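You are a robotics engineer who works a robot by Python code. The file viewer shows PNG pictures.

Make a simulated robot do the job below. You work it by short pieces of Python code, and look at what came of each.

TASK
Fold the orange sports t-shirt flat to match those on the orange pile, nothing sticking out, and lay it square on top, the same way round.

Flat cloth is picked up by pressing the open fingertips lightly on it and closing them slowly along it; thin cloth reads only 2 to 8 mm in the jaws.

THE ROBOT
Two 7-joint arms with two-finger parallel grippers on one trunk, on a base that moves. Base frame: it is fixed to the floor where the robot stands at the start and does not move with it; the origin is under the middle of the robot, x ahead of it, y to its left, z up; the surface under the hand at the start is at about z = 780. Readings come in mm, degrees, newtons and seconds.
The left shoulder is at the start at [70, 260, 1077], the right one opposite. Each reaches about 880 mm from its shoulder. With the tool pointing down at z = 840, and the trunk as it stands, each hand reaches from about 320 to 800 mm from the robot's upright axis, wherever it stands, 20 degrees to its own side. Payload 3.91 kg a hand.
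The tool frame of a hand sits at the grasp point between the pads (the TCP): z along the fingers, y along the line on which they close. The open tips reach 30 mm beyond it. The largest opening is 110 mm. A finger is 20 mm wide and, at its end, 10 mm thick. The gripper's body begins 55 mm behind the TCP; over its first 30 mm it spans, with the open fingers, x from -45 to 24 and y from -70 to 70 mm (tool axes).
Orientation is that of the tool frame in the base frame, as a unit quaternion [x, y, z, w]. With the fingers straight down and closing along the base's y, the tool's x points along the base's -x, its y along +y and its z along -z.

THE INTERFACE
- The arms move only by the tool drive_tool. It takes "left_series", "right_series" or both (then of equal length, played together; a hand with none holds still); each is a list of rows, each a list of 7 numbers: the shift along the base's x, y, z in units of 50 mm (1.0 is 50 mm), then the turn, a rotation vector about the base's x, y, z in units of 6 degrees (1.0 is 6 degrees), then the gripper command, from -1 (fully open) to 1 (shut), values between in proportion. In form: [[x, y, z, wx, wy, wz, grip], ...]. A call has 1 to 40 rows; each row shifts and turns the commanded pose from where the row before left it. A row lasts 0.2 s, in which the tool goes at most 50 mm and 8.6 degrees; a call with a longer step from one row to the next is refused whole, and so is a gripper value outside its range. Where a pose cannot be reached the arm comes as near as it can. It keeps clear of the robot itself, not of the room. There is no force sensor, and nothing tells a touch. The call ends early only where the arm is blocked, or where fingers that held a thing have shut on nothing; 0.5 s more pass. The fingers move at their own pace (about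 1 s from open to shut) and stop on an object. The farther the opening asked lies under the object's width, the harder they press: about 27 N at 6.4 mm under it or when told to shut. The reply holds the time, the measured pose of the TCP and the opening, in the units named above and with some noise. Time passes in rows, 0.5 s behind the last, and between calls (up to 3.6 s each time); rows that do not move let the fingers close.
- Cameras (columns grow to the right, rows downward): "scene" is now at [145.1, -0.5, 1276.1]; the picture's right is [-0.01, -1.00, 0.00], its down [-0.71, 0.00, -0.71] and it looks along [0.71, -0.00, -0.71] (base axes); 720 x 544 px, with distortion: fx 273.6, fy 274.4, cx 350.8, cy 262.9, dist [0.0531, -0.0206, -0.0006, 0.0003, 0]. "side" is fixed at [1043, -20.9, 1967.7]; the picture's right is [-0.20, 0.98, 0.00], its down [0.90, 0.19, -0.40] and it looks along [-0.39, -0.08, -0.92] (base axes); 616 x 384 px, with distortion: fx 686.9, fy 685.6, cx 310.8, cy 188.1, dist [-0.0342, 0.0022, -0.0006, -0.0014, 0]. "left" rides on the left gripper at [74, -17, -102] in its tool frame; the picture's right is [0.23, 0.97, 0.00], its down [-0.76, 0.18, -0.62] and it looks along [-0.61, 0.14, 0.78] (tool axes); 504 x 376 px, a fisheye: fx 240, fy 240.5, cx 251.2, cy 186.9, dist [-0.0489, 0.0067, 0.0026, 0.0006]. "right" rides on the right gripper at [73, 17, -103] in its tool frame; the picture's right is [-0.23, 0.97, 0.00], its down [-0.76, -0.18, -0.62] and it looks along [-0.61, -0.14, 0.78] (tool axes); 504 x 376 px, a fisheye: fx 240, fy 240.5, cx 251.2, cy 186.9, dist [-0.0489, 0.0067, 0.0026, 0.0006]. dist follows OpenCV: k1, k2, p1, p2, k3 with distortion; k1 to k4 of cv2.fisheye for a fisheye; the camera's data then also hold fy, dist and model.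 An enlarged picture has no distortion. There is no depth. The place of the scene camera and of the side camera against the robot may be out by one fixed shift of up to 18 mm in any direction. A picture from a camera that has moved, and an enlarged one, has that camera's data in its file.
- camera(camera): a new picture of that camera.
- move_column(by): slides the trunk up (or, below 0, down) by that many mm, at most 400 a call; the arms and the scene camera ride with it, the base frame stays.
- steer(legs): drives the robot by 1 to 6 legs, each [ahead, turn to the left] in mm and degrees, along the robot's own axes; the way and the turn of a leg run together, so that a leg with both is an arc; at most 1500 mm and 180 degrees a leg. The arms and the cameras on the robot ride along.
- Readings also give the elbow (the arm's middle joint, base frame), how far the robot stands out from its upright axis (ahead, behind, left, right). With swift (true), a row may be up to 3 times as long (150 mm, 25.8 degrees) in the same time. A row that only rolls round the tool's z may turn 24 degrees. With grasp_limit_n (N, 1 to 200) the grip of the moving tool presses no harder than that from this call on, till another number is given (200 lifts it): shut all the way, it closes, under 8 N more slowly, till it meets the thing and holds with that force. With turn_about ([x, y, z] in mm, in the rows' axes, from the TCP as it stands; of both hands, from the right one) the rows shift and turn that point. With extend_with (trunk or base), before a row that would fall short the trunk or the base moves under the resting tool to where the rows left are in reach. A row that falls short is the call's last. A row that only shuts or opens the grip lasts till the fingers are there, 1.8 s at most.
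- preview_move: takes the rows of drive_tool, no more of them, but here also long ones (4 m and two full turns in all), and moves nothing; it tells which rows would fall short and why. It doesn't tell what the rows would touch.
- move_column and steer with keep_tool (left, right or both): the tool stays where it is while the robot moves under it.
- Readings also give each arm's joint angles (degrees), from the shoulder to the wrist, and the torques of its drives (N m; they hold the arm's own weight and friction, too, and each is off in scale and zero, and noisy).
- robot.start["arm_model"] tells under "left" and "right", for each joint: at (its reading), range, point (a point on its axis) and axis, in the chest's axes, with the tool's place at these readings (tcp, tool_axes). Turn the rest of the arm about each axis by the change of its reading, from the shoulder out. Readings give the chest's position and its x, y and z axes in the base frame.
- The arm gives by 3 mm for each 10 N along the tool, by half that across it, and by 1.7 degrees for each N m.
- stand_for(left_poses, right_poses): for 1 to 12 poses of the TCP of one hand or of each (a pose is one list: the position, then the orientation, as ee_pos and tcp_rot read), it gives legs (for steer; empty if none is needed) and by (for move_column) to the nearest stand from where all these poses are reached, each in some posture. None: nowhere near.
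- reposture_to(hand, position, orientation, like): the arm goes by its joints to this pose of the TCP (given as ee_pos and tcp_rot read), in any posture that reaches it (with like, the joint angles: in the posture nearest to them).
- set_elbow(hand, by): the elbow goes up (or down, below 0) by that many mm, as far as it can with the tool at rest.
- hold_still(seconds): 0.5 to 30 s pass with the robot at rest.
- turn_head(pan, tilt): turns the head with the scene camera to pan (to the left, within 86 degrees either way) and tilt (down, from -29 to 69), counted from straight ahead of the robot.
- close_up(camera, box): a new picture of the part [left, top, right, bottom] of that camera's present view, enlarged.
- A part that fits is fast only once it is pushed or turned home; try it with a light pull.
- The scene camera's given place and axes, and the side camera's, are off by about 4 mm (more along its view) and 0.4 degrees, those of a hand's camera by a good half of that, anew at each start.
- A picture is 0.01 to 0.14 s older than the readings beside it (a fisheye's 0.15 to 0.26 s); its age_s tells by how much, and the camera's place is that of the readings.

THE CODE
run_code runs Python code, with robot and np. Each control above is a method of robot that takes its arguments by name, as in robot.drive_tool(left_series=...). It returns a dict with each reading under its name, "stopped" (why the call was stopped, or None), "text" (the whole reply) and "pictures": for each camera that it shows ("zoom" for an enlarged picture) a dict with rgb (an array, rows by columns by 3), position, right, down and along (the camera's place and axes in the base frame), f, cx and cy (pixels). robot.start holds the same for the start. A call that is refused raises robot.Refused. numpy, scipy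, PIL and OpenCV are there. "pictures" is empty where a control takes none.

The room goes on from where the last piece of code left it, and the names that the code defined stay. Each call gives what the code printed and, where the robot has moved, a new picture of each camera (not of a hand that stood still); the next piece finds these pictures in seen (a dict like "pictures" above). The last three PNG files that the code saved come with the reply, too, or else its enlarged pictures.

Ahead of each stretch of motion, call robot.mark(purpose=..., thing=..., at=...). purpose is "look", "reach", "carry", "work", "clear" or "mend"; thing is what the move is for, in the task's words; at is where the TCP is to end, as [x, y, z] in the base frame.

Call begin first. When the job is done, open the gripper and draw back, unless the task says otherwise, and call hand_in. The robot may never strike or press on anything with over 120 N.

Request:
begin()

```text
The code runs in /workdir/runs/start0.
time_s: 0.0
left_ee_pos: [563.1, 201.1, 1047.0]
left_tcp_rot: [-0.001, 1.0, 0.0, 0.0]
left_opening: 110.0
left_joint angles: [133.5, 15.9, -125.4, 84.4, -74.0, 43.3, 151.5]
left_joint torques: [21.93, 1.1, 6.35, -6.87, 0.09, 0.13, -0.19]
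left_elbow: [351.0, 340.0, 1319.0]
right_ee_pos: [581.9, -260.9, 1140.6]
right_tcp_rot: [0.0, 1.0, 0.0, 0.0]
right_opening: 110.0
right_joint angles: [140.3, 8.0, -144.3, 62.4, -83.6, 62.5, 122.3]
right_joint torques: [21.5, -0.36, 3.76, -5.17, -0.11, -0.08, -0.09]
right_elbow: [330.0, -295.0, 1351.0]
trunk travel left (down, up): [-587.0, 353.0]
robot x, y, heading: [1.6, -1.0, -0.0]
stands out: [640.0, 280.0, 420.0, 370.0]
chest position: [0.2, -0.0, 1076.5]
chest axes: [[1.0, 0.0, -0.0002], [0.0, 1.0, 0.0], [0.0002, 0.0, 1.0]]
head pan, tilt: [-0.3, 45.1]
at 0 s; pictures: scene, right, left, side
```

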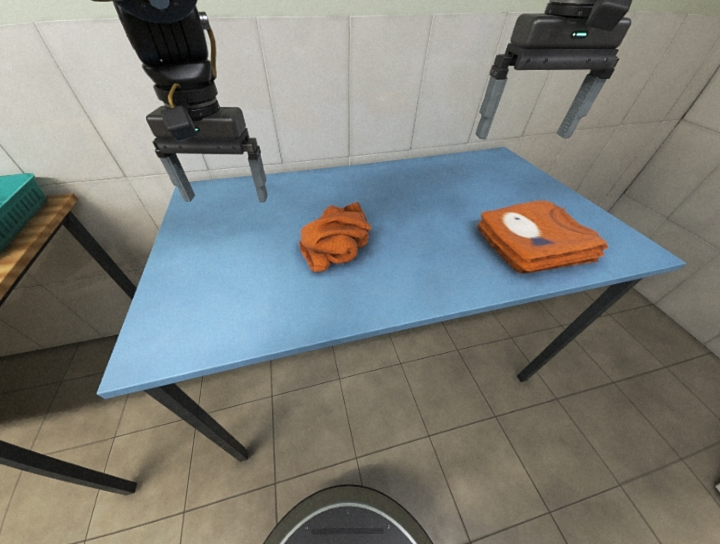

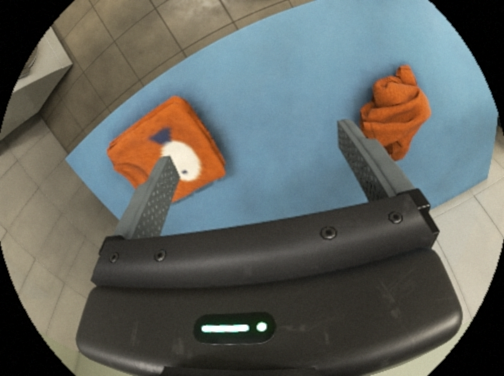

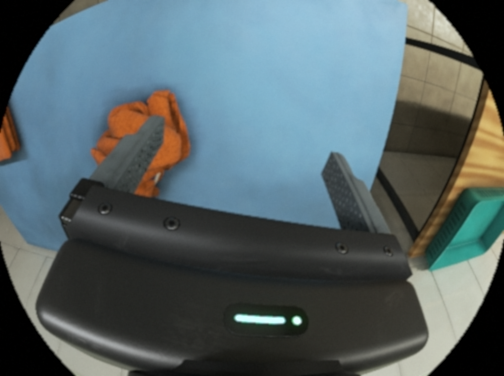

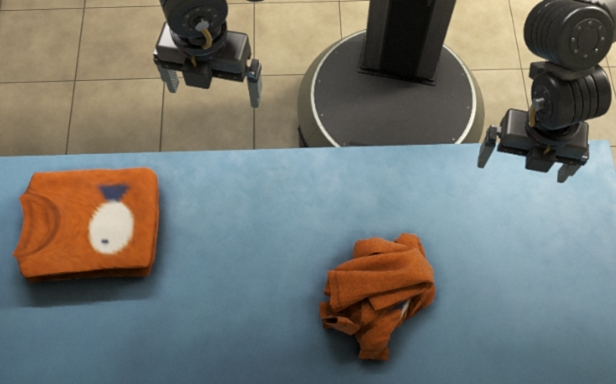

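```python
import json
s=robot.start
print(s.keys())
for k,v in s['pictures'].items():
    print(k,{a:(b if a!='rgb' else b.shape) for a,b in v.items()})
print(s['arm_model'])
print(s['text'])
r=robot.close_up(camera='side',box=[0,140,200,310])
r2=robot.close_up(camera='side',box=[280,215,480,375])
r3=robot.close_up(camera='scene',box=[460,180,620,290])
```

```text
dict_keys(['stopped', 'text', 'time_s', 'left_ee_pos', 'left_tcp_rot', 'left_opening', 'left_joint angles', 'left_joint torques', 'left_elbow', 'right_ee_pos', 'right_tcp_rot', 'right_opening', 'right_joint angles', 'right_joint torques', 'right_elbow', 'trunk travel left (down, up)', 'robot x, y, heading', 'stands out', 'chest position', 'chest axes', 'head pan, tilt', 'pictures', 'arm_model'])
scene {'position': array([ 1.4510e+02, -5.0000e-01,  1.2761e+03]), 'right': array([-0.0058, -1.    ,  0.    ]), 'down': array([-0.7089,  0.0041, -0.7053]), 'along': array([ 0.7053, -0.0041, -0.7089]), 'f': 273.6, 'cx': 350.8, 'cy': 262.9, 'fy': 274.4, 'dist': array([ 0.0531, -0.0206, -0.0006,  0.0003,  0.    ]), 'model': 'radial', 'age_s': 0.05, 'rgb': (544, 720, 3)}
right {'position': array([ 509.1, -243.7, 1244.6]), 'right': array([ 2.273e-01,  9.738e-01, -4.000e-04]), 'down': array([ 0.7615, -0.1775,  0.6235]), 'along': array([ 0.6071, -0.1421, -0.7818]), 'f': 240.0, 'cx': 251.2, 'cy': 186.9, 'fy': 240.5, 'dist': array([-0.0489,  0.0067,  0.0026,  0.0006]), 'model': 'fisheye', 'age_s': 0.179, 'rgb': (376, 504, 3)}
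left {'position': array([ 488.7,  184. , 1149.5]), 'right': array([-2.287e-01,  9.735e-01, -3.000e-04]), 'down': array([0.7614, 0.1791, 0.6231]), 'along': array([ 0.6066,  0.1423, -0.7821]), 'f': 240.0, 'cx': 251.2, 'cy': 186.9, 'fy': 240.5, 'dist': array([-0.0489,  0.0067,  0.0026,  0.0006]), 'model': 'fisheye', 'age_s': 0.227, 'rgb': (376, 504, 3)}
side {'position': array([1043. ,  -20.9, 1967.7]), 'right': array([-0.2031,  0.9791,  0.    ]), 'down': array([ 0.899 ,  0.1865, -0.3963]), 'along': array([-0.388 , -0.0805, -0.9181]), 'f': 686.9, 'cx': 310.8, 'cy': 188.1, 'fy': 685.6, 'dist': array([-0.0342,  0.0022, -0.0006, -0.0014,  0.    ]), 'model': 'radial', 'age_s': 0.053, 'rgb': (384, 616, 3)}
{'left': {'at': [133.54, 15.92, -125.41, 84.44, -74.03, 43.26, 151.45], 'range': [[-66.0, 170.0], [-23.0, 147.0], [-147.0, 147.0], [2.0, 144.0], [-84.0, 84.0], [-115.0, 115.0], [-172.0, 172.0]], 'point': [[69.8, 187.8, 0.1], [69.8, 260.2, 0.1], [148.9, 291.3, 75.3], [350.9, 339.6, 242.6], [516.1, 175.6, 217.3], [562.7, 201.0, 160.8], [562.7, 201.0, 105.8]], 'axis': [[0.0, -1.0, 0.0], [-0.689, 0.0, 0.7248], [-0.697, -0.2742, -0.6626], [0.4463, 0.5573, -0.7002], [-0.6393, -0.3489, -0.6852], [-0.4792, 0.8777, 0.0002], [0.0002, -0.0001, 1.0]], 'slides': [False, False, False, False, False, False, False], 'tcp': [562.7, 201.1, -29.2], 'tool_axes': [[-1.0, -0.0015, 0.0002], [-0.0015, 1.0, 0.0001], [-0.0002, 0.0001, -1.0]]}, 'right': {'at': [140.34, 7.95, -144.32, 62.41, -83.64, 62.51, 122.29], 'range': [[-66.0, 170.0], [-23.0, 147.0], [-147.0, 147.0], [2.0, 144.0], [-84.0, 84.0], [-115.0, 115.0], [-172.0, 172.0]], 'point': [[69.8, -187.8, 0.1], [69.8, -260.1, 0.1], [141.5, -275.8, 86.7], [329.9, -294.6, 274.5], [544.7, -202.7, 290.2], [581.5, -260.9, 254.4], [581.5, -260.9, 199.4]],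 'axis': [[0.0, -1.0, 0.0], [0.77, 0.0, -0.6381], [0.6319, -0.1383, 0.7626], [-0.3774, 0.8045, 0.4586], [0.2465, -0.3901, 0.8872], [0.8454, 0.5342, 0.0], [0.0001, -0.0001, -1.0]], 'slides': [False, False, False, False, False, False, False], 'tcp': [581.5, -260.9, 64.4], 'tool_axes': [[-1.0, 0.0, -0.0001], [0.0, 1.0, -0.0001], [0.0001, -0.0001, -1.0]]}}
time_s: 0.0
left_ee_pos: [563.1, 201.1, 1047.0]
left_tcp_rot: [-0.001, 1.0, 0.0, 0.0]
left_opening: 110.0
left_joint angles: [133.5, 15.9, -125.4, 84.4, -74.0, 43.3, 151.5]
left_joint torques: [21.93, 1.1, 6.35, -6.87, 0.09, 0.13, -0.19]
left_elbow: [351.0, 340.0, 1319.0]
right_ee_pos: [581.9, -260.9, 1140.6]
right_tcp_rot: [0.0, 1.0, 0.0, 0.0]
right_opening: 110.0
right_joint angles: [140.3, 8.0, -144.3, 62.4, -83.6, 62.5, 122.3]
right_joint torques: [21.5, -0.36, 3.76, -5.17, -0.11, -0.08, -0.09]
right_elbow: [330.0, -295.0, 1351.0]
trunk travel left (down, up): [-587.0, 353.0]
robot x, y, heading: [1.6, -1.0, -0.0]
stands out: [640.0, 280.0, 420.0, 370.0]
chest position: [0.2, -0.0, 1076.5]
chest axes: [[1.0, 0.0, -0.0002], [0.0, 1.0, 0.0], [0.0002, 0.0, 1.0]]
head pan, tilt: [-0.3, 45.1]
at 0 s; pictures: 002_zoom.png, 003_zoom.png, 004_zoom.png
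```

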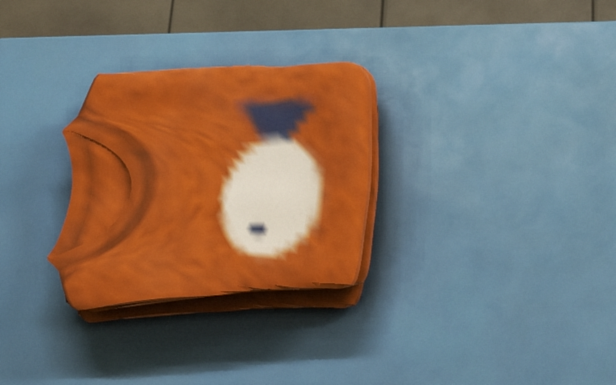

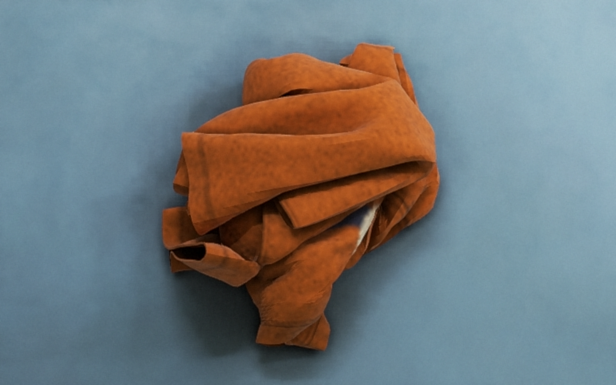

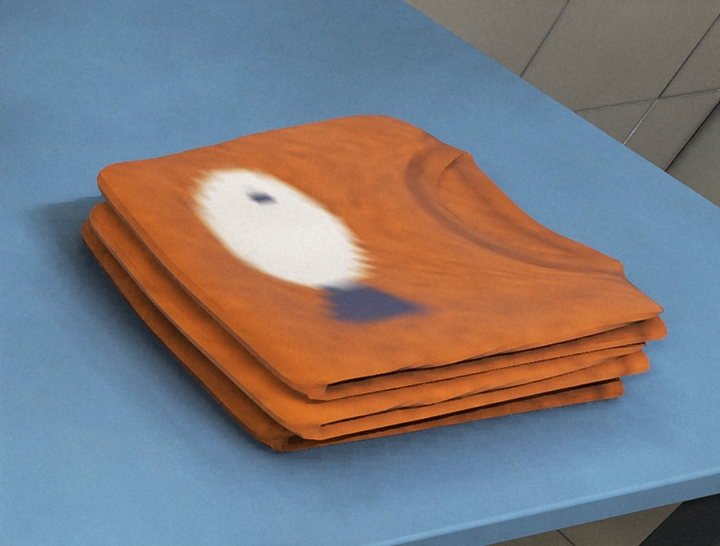

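```python
import cv2
from PIL import Image, ImageDraw
from scipy.spatial.transform import Rotation as Rot
np.set_printoptions(precision=1,suppress=True,linewidth=160)
def camR(c): return np.array([c['right'],c['down'],c['along']],float)
def Kmat(c): return np.array([[c['f'],0,c['cx']],[0,c.get('fy',c['f']),c['cy']],[0,0,1.]])
def proj(c,P):
    P=np.atleast_2d(np.array(P,float)); X=(P-np.array(c['position']))@camR(c).T
    m=c.get('model'); d=c.get('dist')
    z=np.where(X[:,2]>1,X[:,2],np.nan)
    x=X[:,0]/z;y=X[:,1]/z
    if m=='fisheye':
        r=np.hypot(x,y)+1e-12; t=np.arctan(r); td=t*(1+d[0]*t**2+d[1]*t**4+d[2]*t**6+d[3]*t**8); x=x*td/r;y=y*td/r
    elif d is not None and len(d)>=4:
        r2=x*x+y*y; r2c=np.minimum(r2,3.0);k=1+d[0]*r2c+d[1]*r2c**2
        x,y=x*k+2*d[2]*x*y+d[3]*(r2+2*x*x), y*k+d[2]*(r2+2*y*y)+2*d[3]*x*y
    return np.stack([c['f']*x+c['cx'],c.get('fy',c['f'])*y+c['cy']],1)
def ray(c,uv):
    uv=np.array(uv,float).reshape(-1,1,2); m=c.get('model'); d=c.get('dist')
    if m=='fisheye': p=cv2.fisheye.undistortPoints(uv,Kmat(c),np.array(d,float))
    elif d is not None and len(d)>=4: p=cv2.undistortPointsIter(uv,Kmat(c),np.array(d,float),None,None,(3,100,1e-9))
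    else: p=cv2.undistortPoints(uv,Kmat(c),None)
    p=p.reshape(-1,2); v=np.c_[p,np.ones(len(p))]@camR(c); return v/np.linalg.norm(v,axis=1,keepdims=True)
def onz(c,uv,z):
    v=ray(c,uv); o=np.array(c['position'],float); return o+v*((z-o[2])/v[:,2])[:,None]
def tri(pairs):
    A=np.zeros((3,3));b=np.zeros(3);L=[]
    for c,uv in pairs:
        v=ray(c,uv)[0];o=np.array(c['position'],float);M=np.eye(3)-np.outer(v,v);A+=M;b+=M@o;L.append((M,o))
    p=np.linalg.solve(A,b); return p,[round(float(np.linalg.norm(M@(p-o))),1) for M,o in L]
def top(c,z,xr=(300,1000),yr=(-800,600),s=1.0,name=None,grid=100,marks=()):
    # picture: up = +x, left = +y
    H=int((xr[1]-xr[0])*s);W=int((yr[1]-yr[0])*s)
    X,Y=np.meshgrid(xr[1]-np.arange(H)/s,yr[1]-np.arange(W)/s,indexing='ij')
    uv=np.nan_to_num(proj(c,np.c_[X.ravel(),Y.ravel(),np.full(X.size,z)]),nan=-10).reshape(H,W,2).astype(np.float32)
    im=cv2.remap(np.ascontiguousarray(c['rgb']),uv[...,0],uv[...,1],cv2.INTER_CUBIC)
    raw=im.copy()
    if grid:
        ov=im.copy()
        for x in range(int(np.ceil(xr[0]/grid))*grid,int(xr[1])+1,grid):
            v=int(round((xr[1]-x)*s));cv2.line(ov,(0,v),(W,v),(255,255,255),1)
        for y in range(int(np.ceil(yr[0]/grid))*grid,int(yr[1])+1,grid):
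            u=int(round((yr[1]-y)*s));cv2.line(ov,(u,0),(u,H),(255,255,255),1)
        im=cv2.addWeighted(im,.7,ov,.3,0)
        for x in range(int(np.ceil(xr[0]/grid))*grid,int(xr[1])+1,grid):
            v=int(round((xr[1]-x)*s));cv2.putText(im,str(x),(2,v-2),0,.4,(255,255,0),1)
        for y in range(int(np.ceil(yr[0]/grid))*grid,int(yr[1])+1,grid):
            u=int(round((yr[1]-y)*s));cv2.putText(im,str(y),(u+2,12),0,.4,(255,255,0),1)
    for m in marks: cv2.drawMarker(im,(int(round((yr[1]-m[1])*s)),int(round((xr[1]-m[0])*s))),(0,255,0),0,12,1)
    if name: Image.fromarray(im).save(name)
    return raw
P0=s['pictures']
top(P0['scene'],780,name='t1.png');top(P0['side'],780,name='t2.png')
print(onz(P0['scene'],[[97,392],[686,263],[505,147],[178,182]],780))
print({a:(b if a!='rgb' else b.shape) for a,b in r['pictures']['zoom'].items()})
print(tri([(P0['scene'],[518,217]),(P0['side'],[105,241]),(P0['right'],[184,172])]))
```

```text
[[ 331.2  431.3  780. ]
 [ 632.7 -830.8  780. ]
 [1327.7 -663.   780. ]
 [1042.   602.2  780. ]]
{'position': array([1043. ,  -20.9, 1967.7]), 'right': array([-0.2,  1. ,  0. ]), 'down': array([ 0.9,  0.2, -0.4]), 'along': array([-0.4, -0.1, -0.9]), 'f': 1542.5, 'cx': 720.7, 'cy': 108.6, 'age_s': 0.053, 'rgb': (385, 616, 3)}
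(array([ 742.1, -442.7,  847.7]), [4.2, 3.9, 4.3])
at 0 s; pictures: t1.png, t2.png
```

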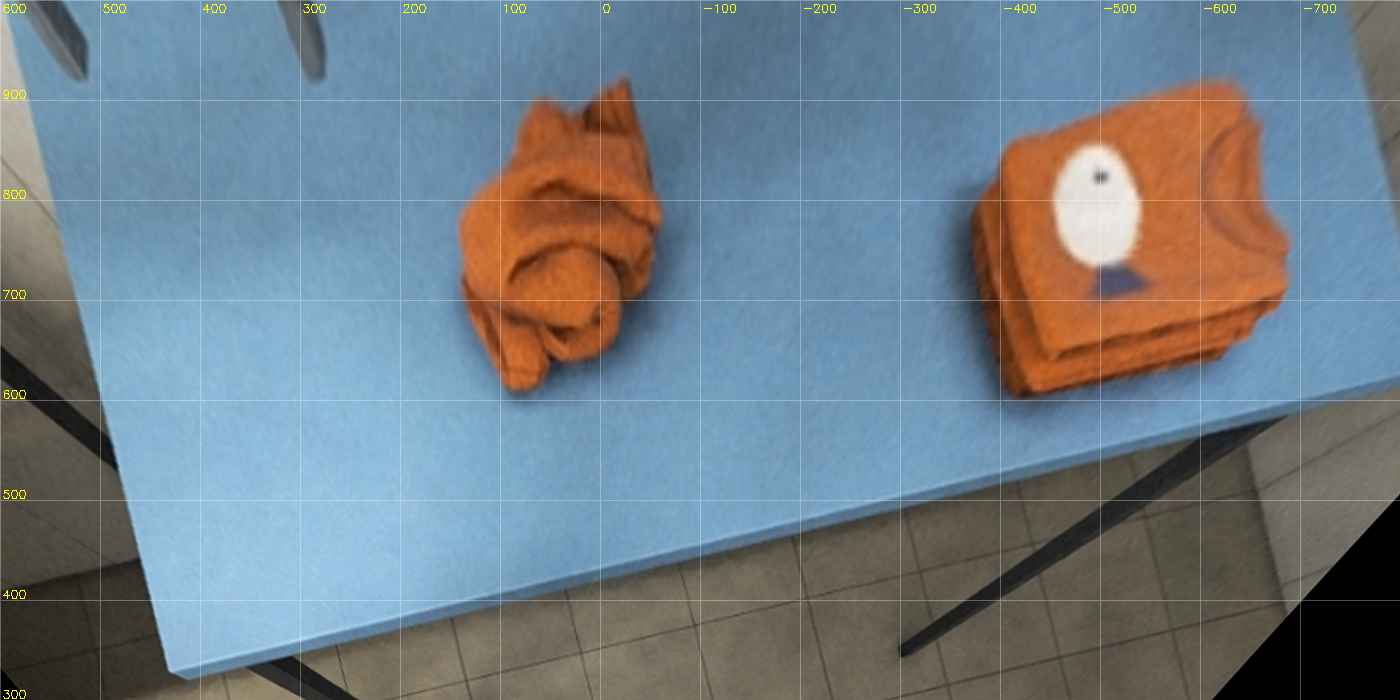

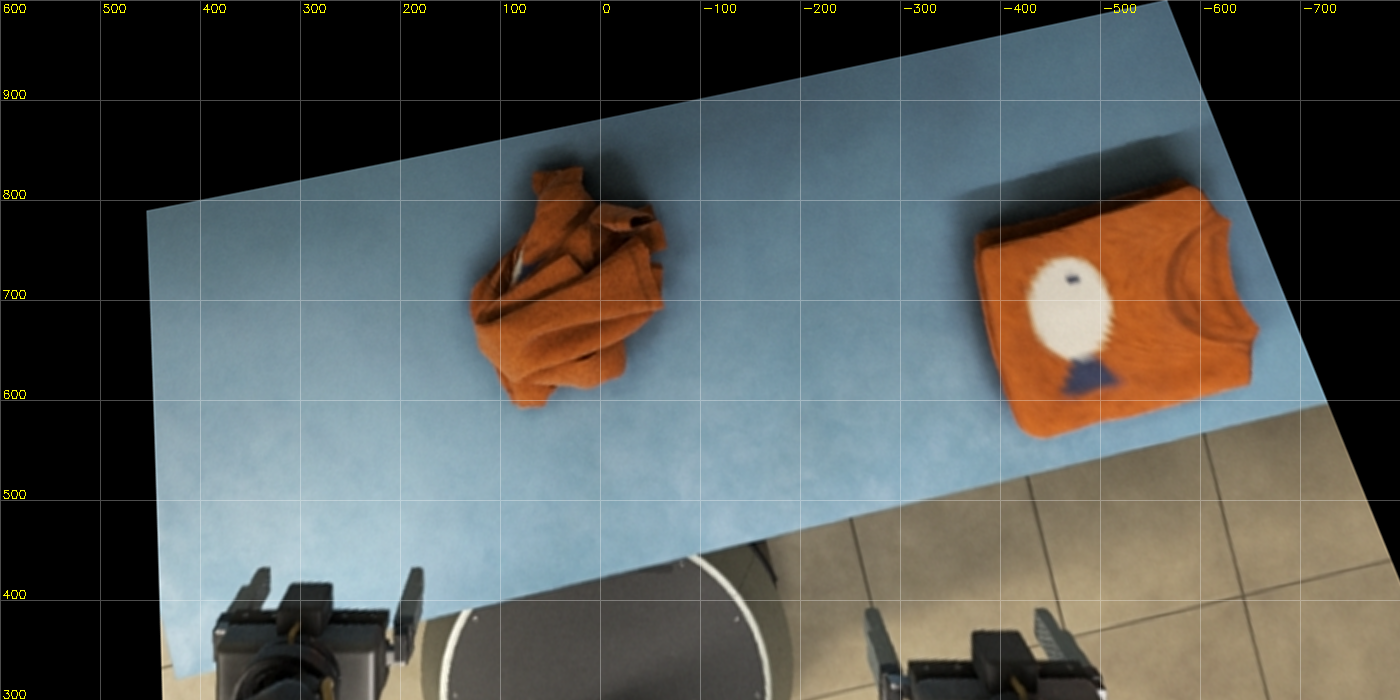

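```python
z1=robot.close_up(camera='scene',box=[500,215,620,290])['pictures']['zoom']
z2=robot.close_up(camera='side',box=[10,235,170,295])['pictures']['zoom']
z3=robot.close_up(camera='right',box=[100,85,235,205])['pictures']['zoom']
def enh(z,name,g=0.7,sc=2):
    im=(255*(z['rgb']/255.)**g).astype(np.uint8); im=cv2.resize(im,None,fx=sc,fy=sc,interpolation=cv2.INTER_CUBIC); Image.fromarray(im).save(name)
enh(z1,'a.png');enh(z2,'b.png',.55);enh(z3,'c.png')
```

```text
at 0 s; pictures: a.png, b.png, c.png
```

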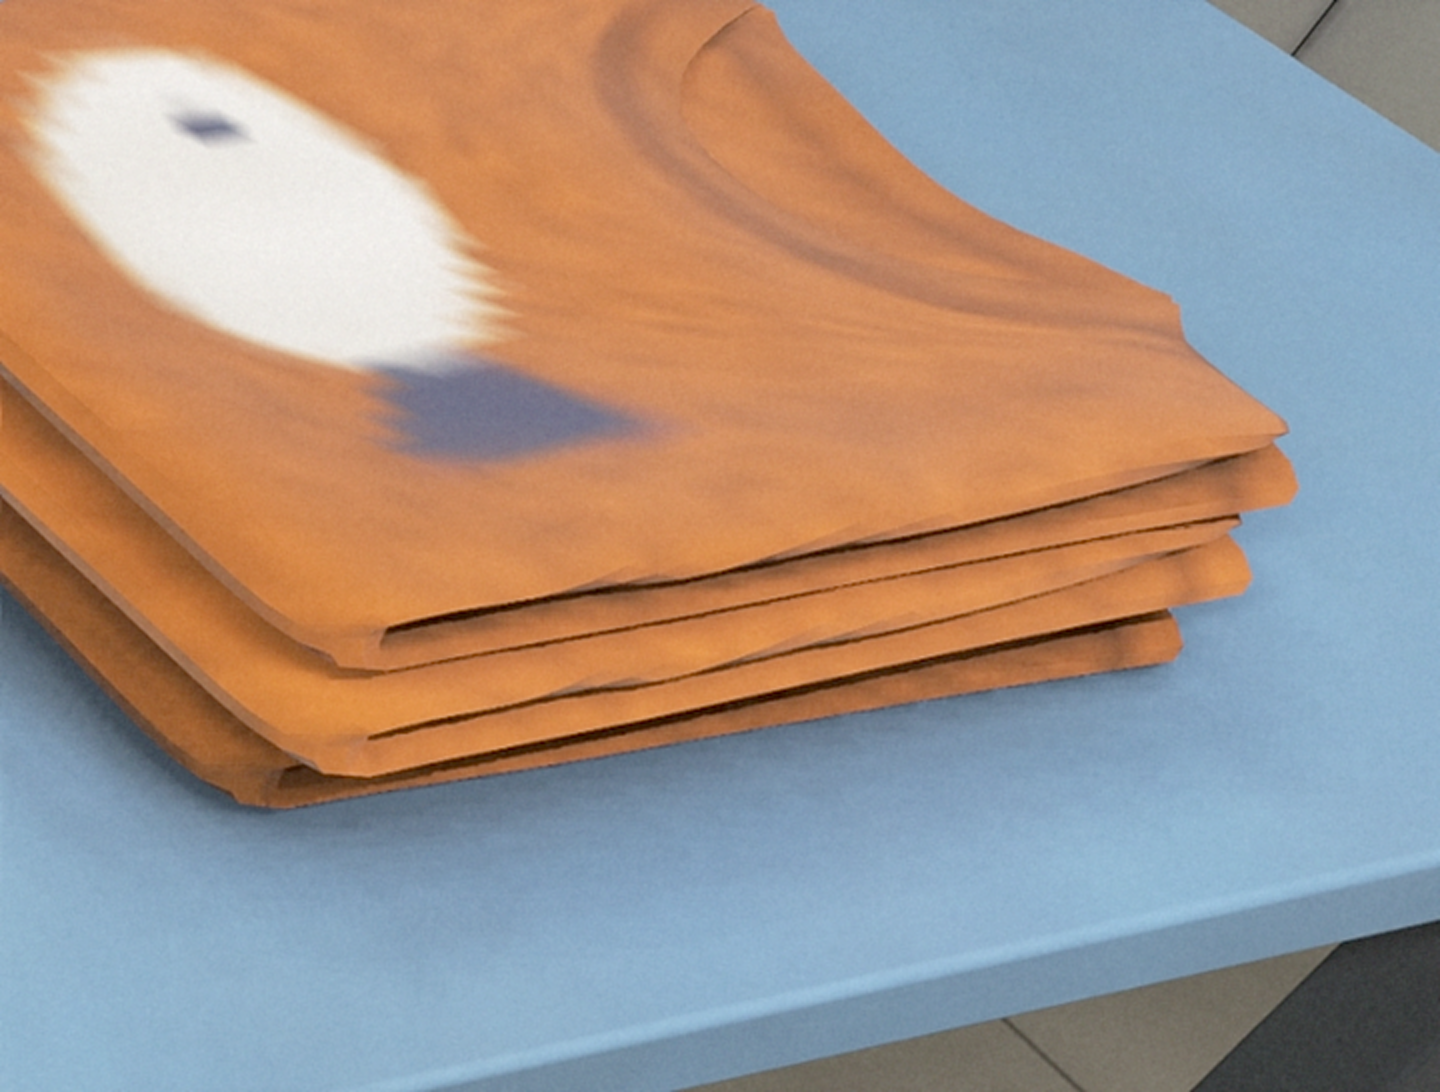

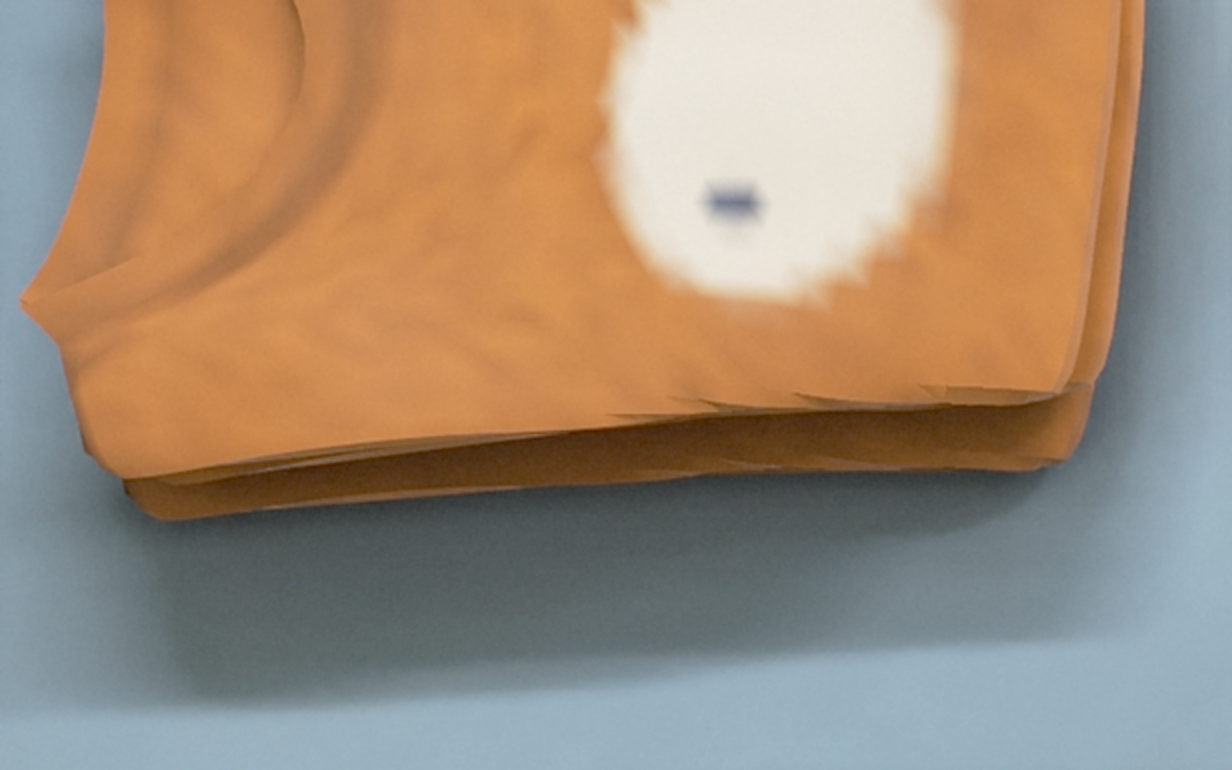

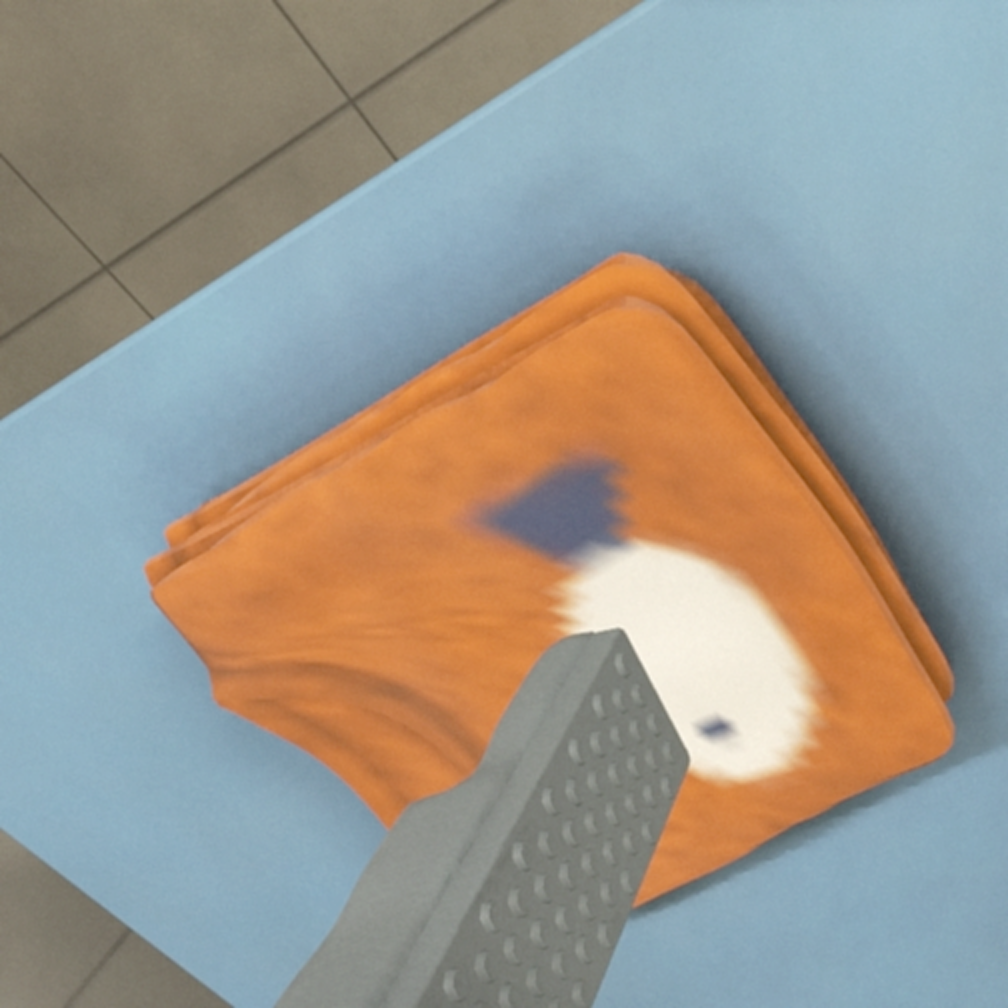

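```python
z1=robot.close_up(camera='scene',box=[280,190,390,280])['pictures']['zoom']
z2=robot.close_up(camera='side',box=[305,225,450,370])['pictures']['zoom']
z3=robot.close_up(camera='right',box=[340,55,450,170])['pictures']['zoom']
z4=robot.close_up(camera='left',box=[80,80,205,205])['pictures']['zoom']
print(z1['rgb'].shape,z2['rgb'].shape,z3['rgb'].shape,z4['rgb'].shape)
enh(z1,'a.png',.7,1.5);enh(z2,'b.png',.6,2);
a=[cv2.resize((255*(z['rgb']/255.)**.7).astype(np.uint8),(760,780),interpolation=cv2.INTER_CUBIC) for z in (z3,z4)]
Image.fromarray(np.hstack(a)).save('c.png')
```

```text
(546, 720, 3) (385, 616, 3) (504, 504, 3) (504, 504, 3)
at 0 s; pictures: a.png, b.png, c.png
```

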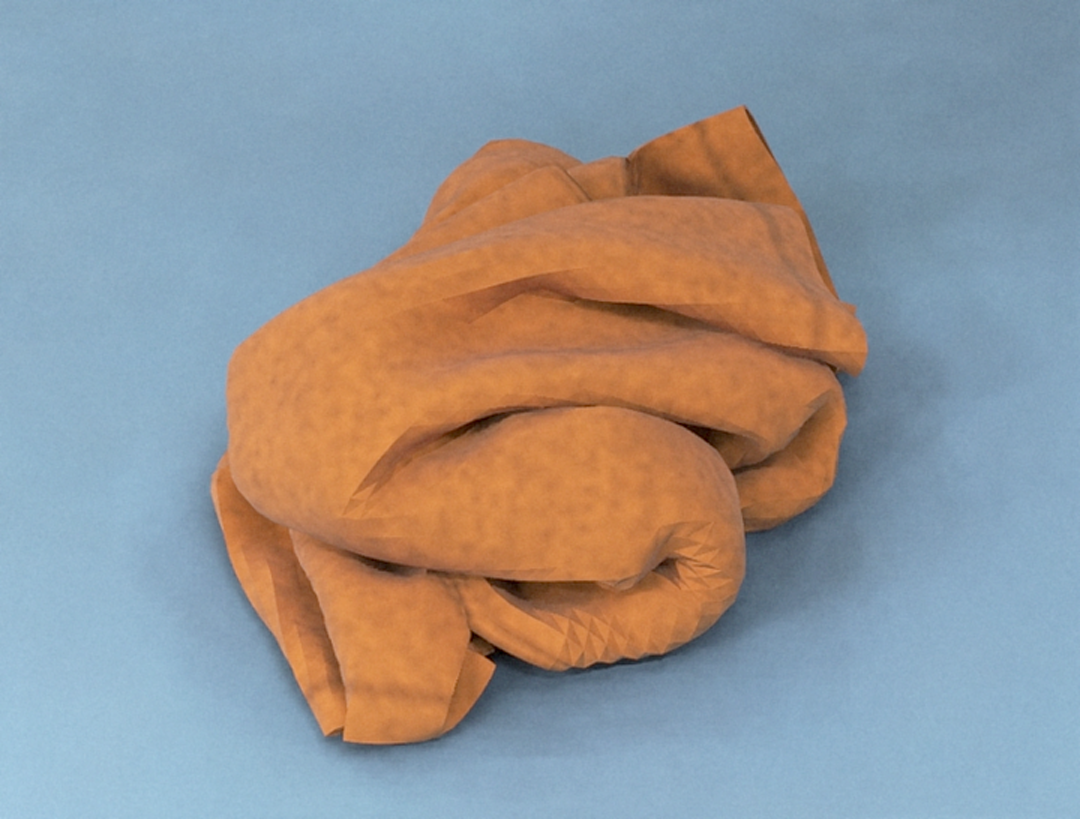

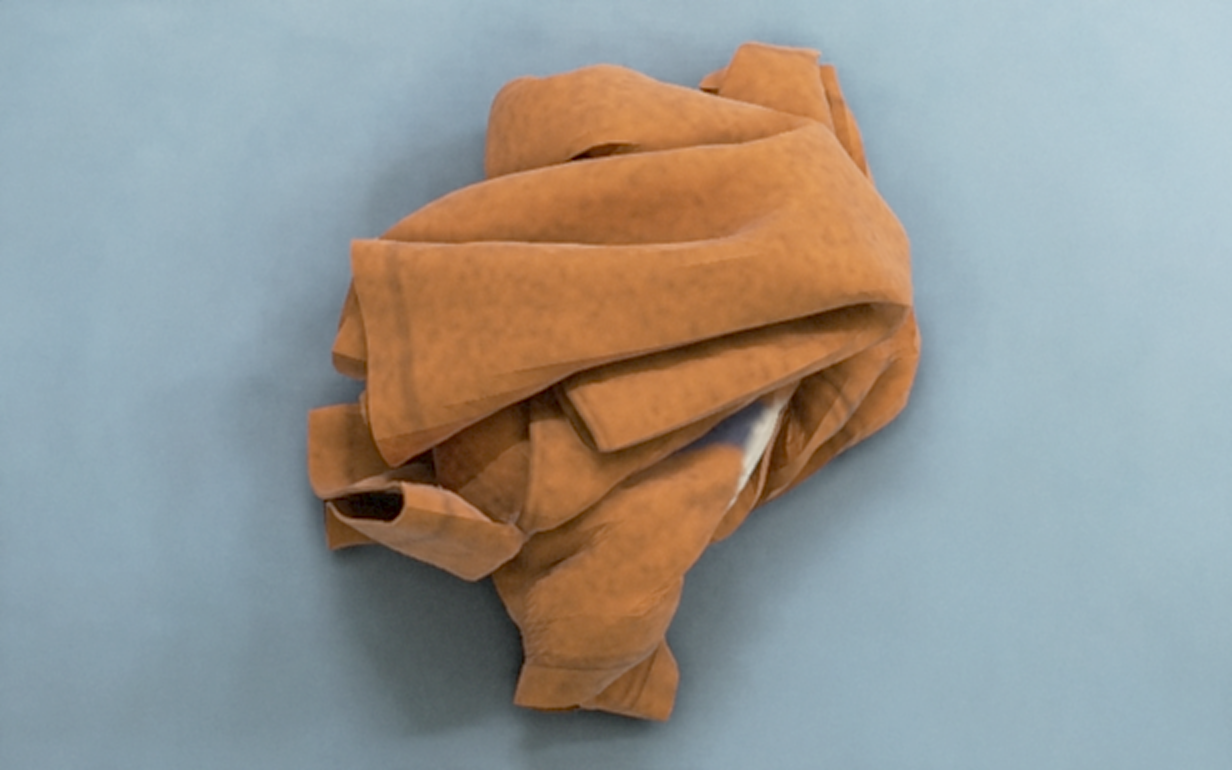

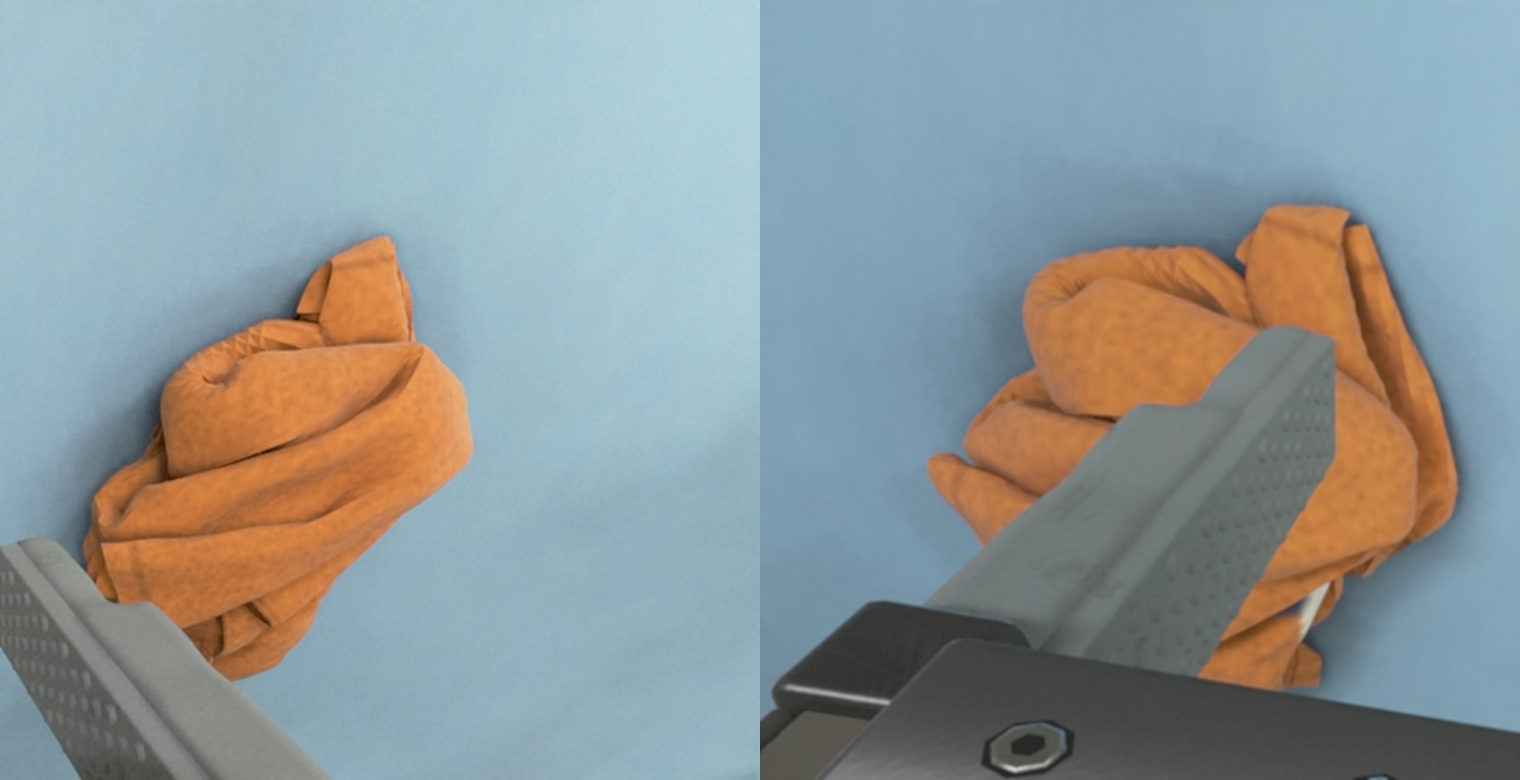

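```python
import time
def t3(*a): 
    p,e=tri(a);print(p,e);return p
A=lambda u,v:(z1,[u/1.5,v/1.5]);B=lambda u,v:(z2,[u/2,v/2]);C=lambda u,v:(z3,[u*504/760,v*504/780]);D=lambda u,v:(z4,[(u-760)*504/760,v*504/780])
print('hem corner');t3(A(865,352),B(352,240),C(103,543));t3(A(865,352),C(103,543),D(930,462))
print('cuff near');t3(A(344,741),B(820,52),C(390,237),D(1349,212));t3(A(344,741),C(390,237),D(1349,212));t3(C(390,237),D(1349,212))
print('tube top');t3(A(745,106),B(330,502))
print('corner mid');t3(A(555,166),B(603,450))
print('hem far');t3(A(795,210),B(375,440))
print(onz(z2,[[820/2,26]],790))
```

```text
hem corner
[712.9 -59.9 834.3] [5.2, 4.2, 6.6]
[720.3 -59.5 828. ] [4.0, 1.9, 2.8]
cuff near
[604.8  82.7 792.2] [6.8, 6.6, 8.9, 2.4]
[610.4  84.  784.3] [5.8, 4.4, 4.9]
[610.9  80.6 789.5] [2.8, 2.8]
tube top
[799.2 -36.5 857.6] [13.8, 13.8]
corner mid
[765.9  31.5 858.4] [2.1, 2.1]
hem far
[772.5 -39.1 838.1] [1.6, 1.6]
[[597.   82.6 790. ]]
at 0 s; pictures: none, as the robot has not moved
```

```python
TH=np.radians(13.4); RT=Rot.from_euler('z',TH)
def W(p): return RT.apply(np.array(p,float))        # table frame (u,v,z) -> base
def T(p): return RT.inv().apply(np.array(p,float))
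def tcam(c):
    d=dict(c)
    for k in ('position','right','down','along'): d[k]=T(c[k])
    return d
DOWN=Rot.from_euler('y',180,degrees=True)
def ori(yaw=0,tilt=0,tdir=0):
    # table frame: fingers down, turned by yaw; then leaned by tilt so that the fingers point toward azimuth tdir
    a=np.radians(tdir); ax=np.array([np.sin(a),-np.cos(a),0])
    return Rot.from_rotvec(ax*np.radians(tilt))*Rot.from_euler('z',yaw,degrees=True)*DOWN
ST={'r':s,'g':{'left':-1.,'right':-1.}}
def pose(h):
    r=ST['r']; return T(r[h+'_ee_pos']),RT.inv()*Rot.from_quat(r[h+'_tcp_rot'])
def gof(mm): return float(np.clip(1-2*mm/110.,-1,1))
def show(r=None):
    r=r or ST['r']
    for h in ('left','right'):
        p,R=pose(h); m=R.as_matrix()
        print(h,p,'z',np.round(m[:,2],2).tolist(),'y',np.round(m[:,1],2).tolist(),'open',r[h+'_opening'],'q',list(r[h+'_joint angles']))
    b=r['robot x, y, heading'];print('t',r['time_s'],'base',T([b[0],b[1],0])[:2],round(b[2]-13.4,1),'chest z',r['chest position'][2],'stopped',r['stopped'])
def rows_for(h,wps,start=None):
    # wps: (pos or None, rot or None, grip or None, nrows)
    p,R=start if start else pose(h); g=ST['g'][h]; rows=[]
    for (p1,R1,g1,n) in wps:
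        p1=p if p1 is None else np.array(p1,float); R1=R if R1 is None else R1; g1=g if g1 is None else g1
        dv=W(p1-p)/n/50; dr=W((R1*R.inv()).as_rotvec(degrees=True))/n/6
        for i in range(n): rows.append([*map(float,dv),*map(float,dr),float(g+(g1-g)*(i+1)/n)])
        p,R,g=p1,R1,g1
    return rows,g
def mk(L,R):
    kw={};gs={}
    if L: kw['left_series'],gs['left']=rows_for('left',L)
    if R: kw['right_series'],gs['right']=rows_for('right',R)
    if L and R:
        n=max(len(v) for v in kw.values())
        for v in kw.values():
            while len(v)<n: v.append([0]*6+[v[-1][6]])
    return kw,gs
def go(L=None,R=None,quiet=False,**o):
    kw,gs=mk(L,R); r=robot.drive_tool(**kw,**o); ST['r']=r; ST['g'].update(gs)
    if not quiet or r['stopped']: show()
    return r
def pv(L=None,R=None):
    kw,gs=mk(L,R); r=robot.preview_move(**kw); print(r['text']); return r
def mark(p,t,at): robot.mark(purpose=p,thing=t,at=[float(x) for x in W(at)])
def upd(r): ST['r']=r; show(); return r
def cam(n): 
    r=robot.camera(camera=n); return tcam(r['pictures'][n])
def zoom(n,box): return tcam(robot.close_up(camera=n,box=[int(b) for b in box])['pictures']['zoom'])
SH='orange sports t-shirt'
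print(T([718,-60,830]),T([[331.2,431.3,780],[632.7,-830.8,780],[1327.7,-663,780],[1042,602,780]]))
show()
robot.mark(purpose='reach',thing=SH,at=[718,-60,900])
upd(robot.steer(legs=[[140,13.4]]))
```

```text
[ 684.5 -224.8  830. ] [[ 422.1  342.8  780. ]
 [ 422.9 -954.8  780. ]
 [1137.9 -952.6  780. ]
 [1153.1  344.1  780. ]]
left [ 594.4   65.1 1047. ] z [0.0, 0.0, -1.0] y [0.23, 0.97, 0.0] open 110.0 q [133.5, 15.9, -125.4, 84.4, -74.0, 43.3, 151.5]
right [ 505.6 -388.7 1140.6] z [0.0, 0.0, -1.0] y [0.23, 0.97, 0.0] open 110.0 q [140.3, 8.0, -144.3, 62.4, -83.6, 62.5, 122.3]
t 0.0 base [ 1.3 -1.3] -13.4 chest z 1076.5 stopped None
left [ 699.7  187.5 1047.4] z [0.0, 0.0, -1.0] y [-0.01, 1.0, 0.0] open 110.0 q [133.5, 15.9, -125.3, 84.4, -74.1, 43.2, 151.5]
right [ 721.1 -274.  1141.1] z [0.0, 0.0, -1.0] y [-0.0, 1.0, 0.0] open 110.0 q [140.3, 7.9, -144.3, 62.4, -83.7, 62.5, 122.3]
t 2.0 base [138.2 -15.5] 0.0 chest z 1076.5 stopped None
at 2 s; pictures: scene, right, left, side
```

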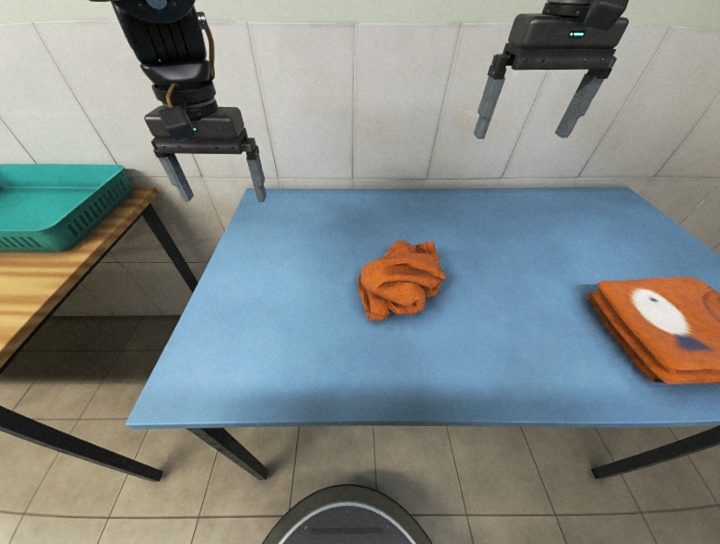

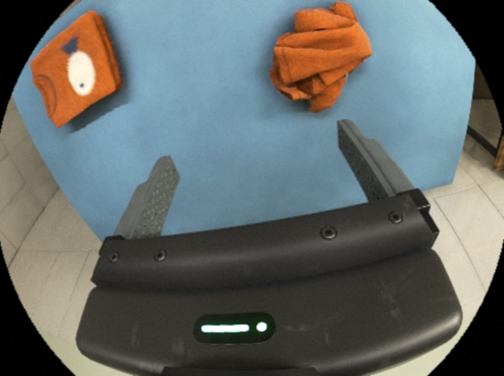

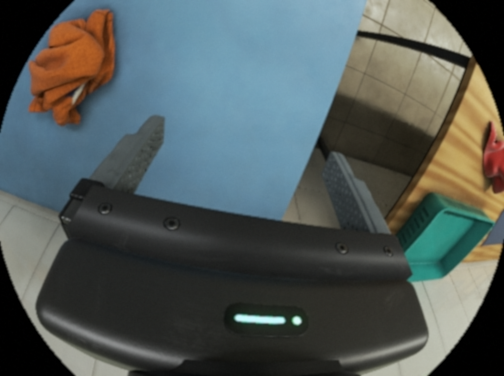

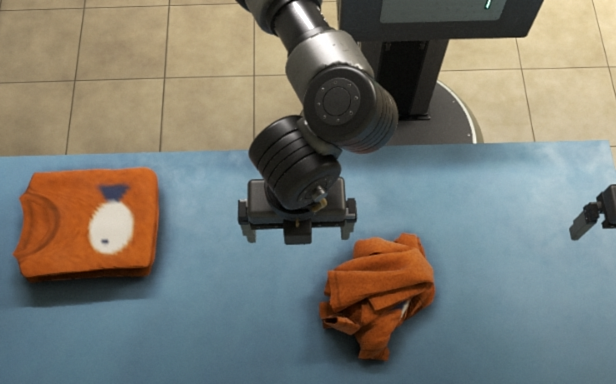

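```python
y1=zoom('scene',[345,228,460,330]);y2=zoom('right',[262,0,382,120]);y3=zoom('left',[10,5,135,130])
enh(y1,'a.png',.7,1.5);enh(y2,'b.png',.7,2);enh(y3,'c.png',.7,2)
```

```text
at 2 s; pictures: a.png, b.png, c.png
```

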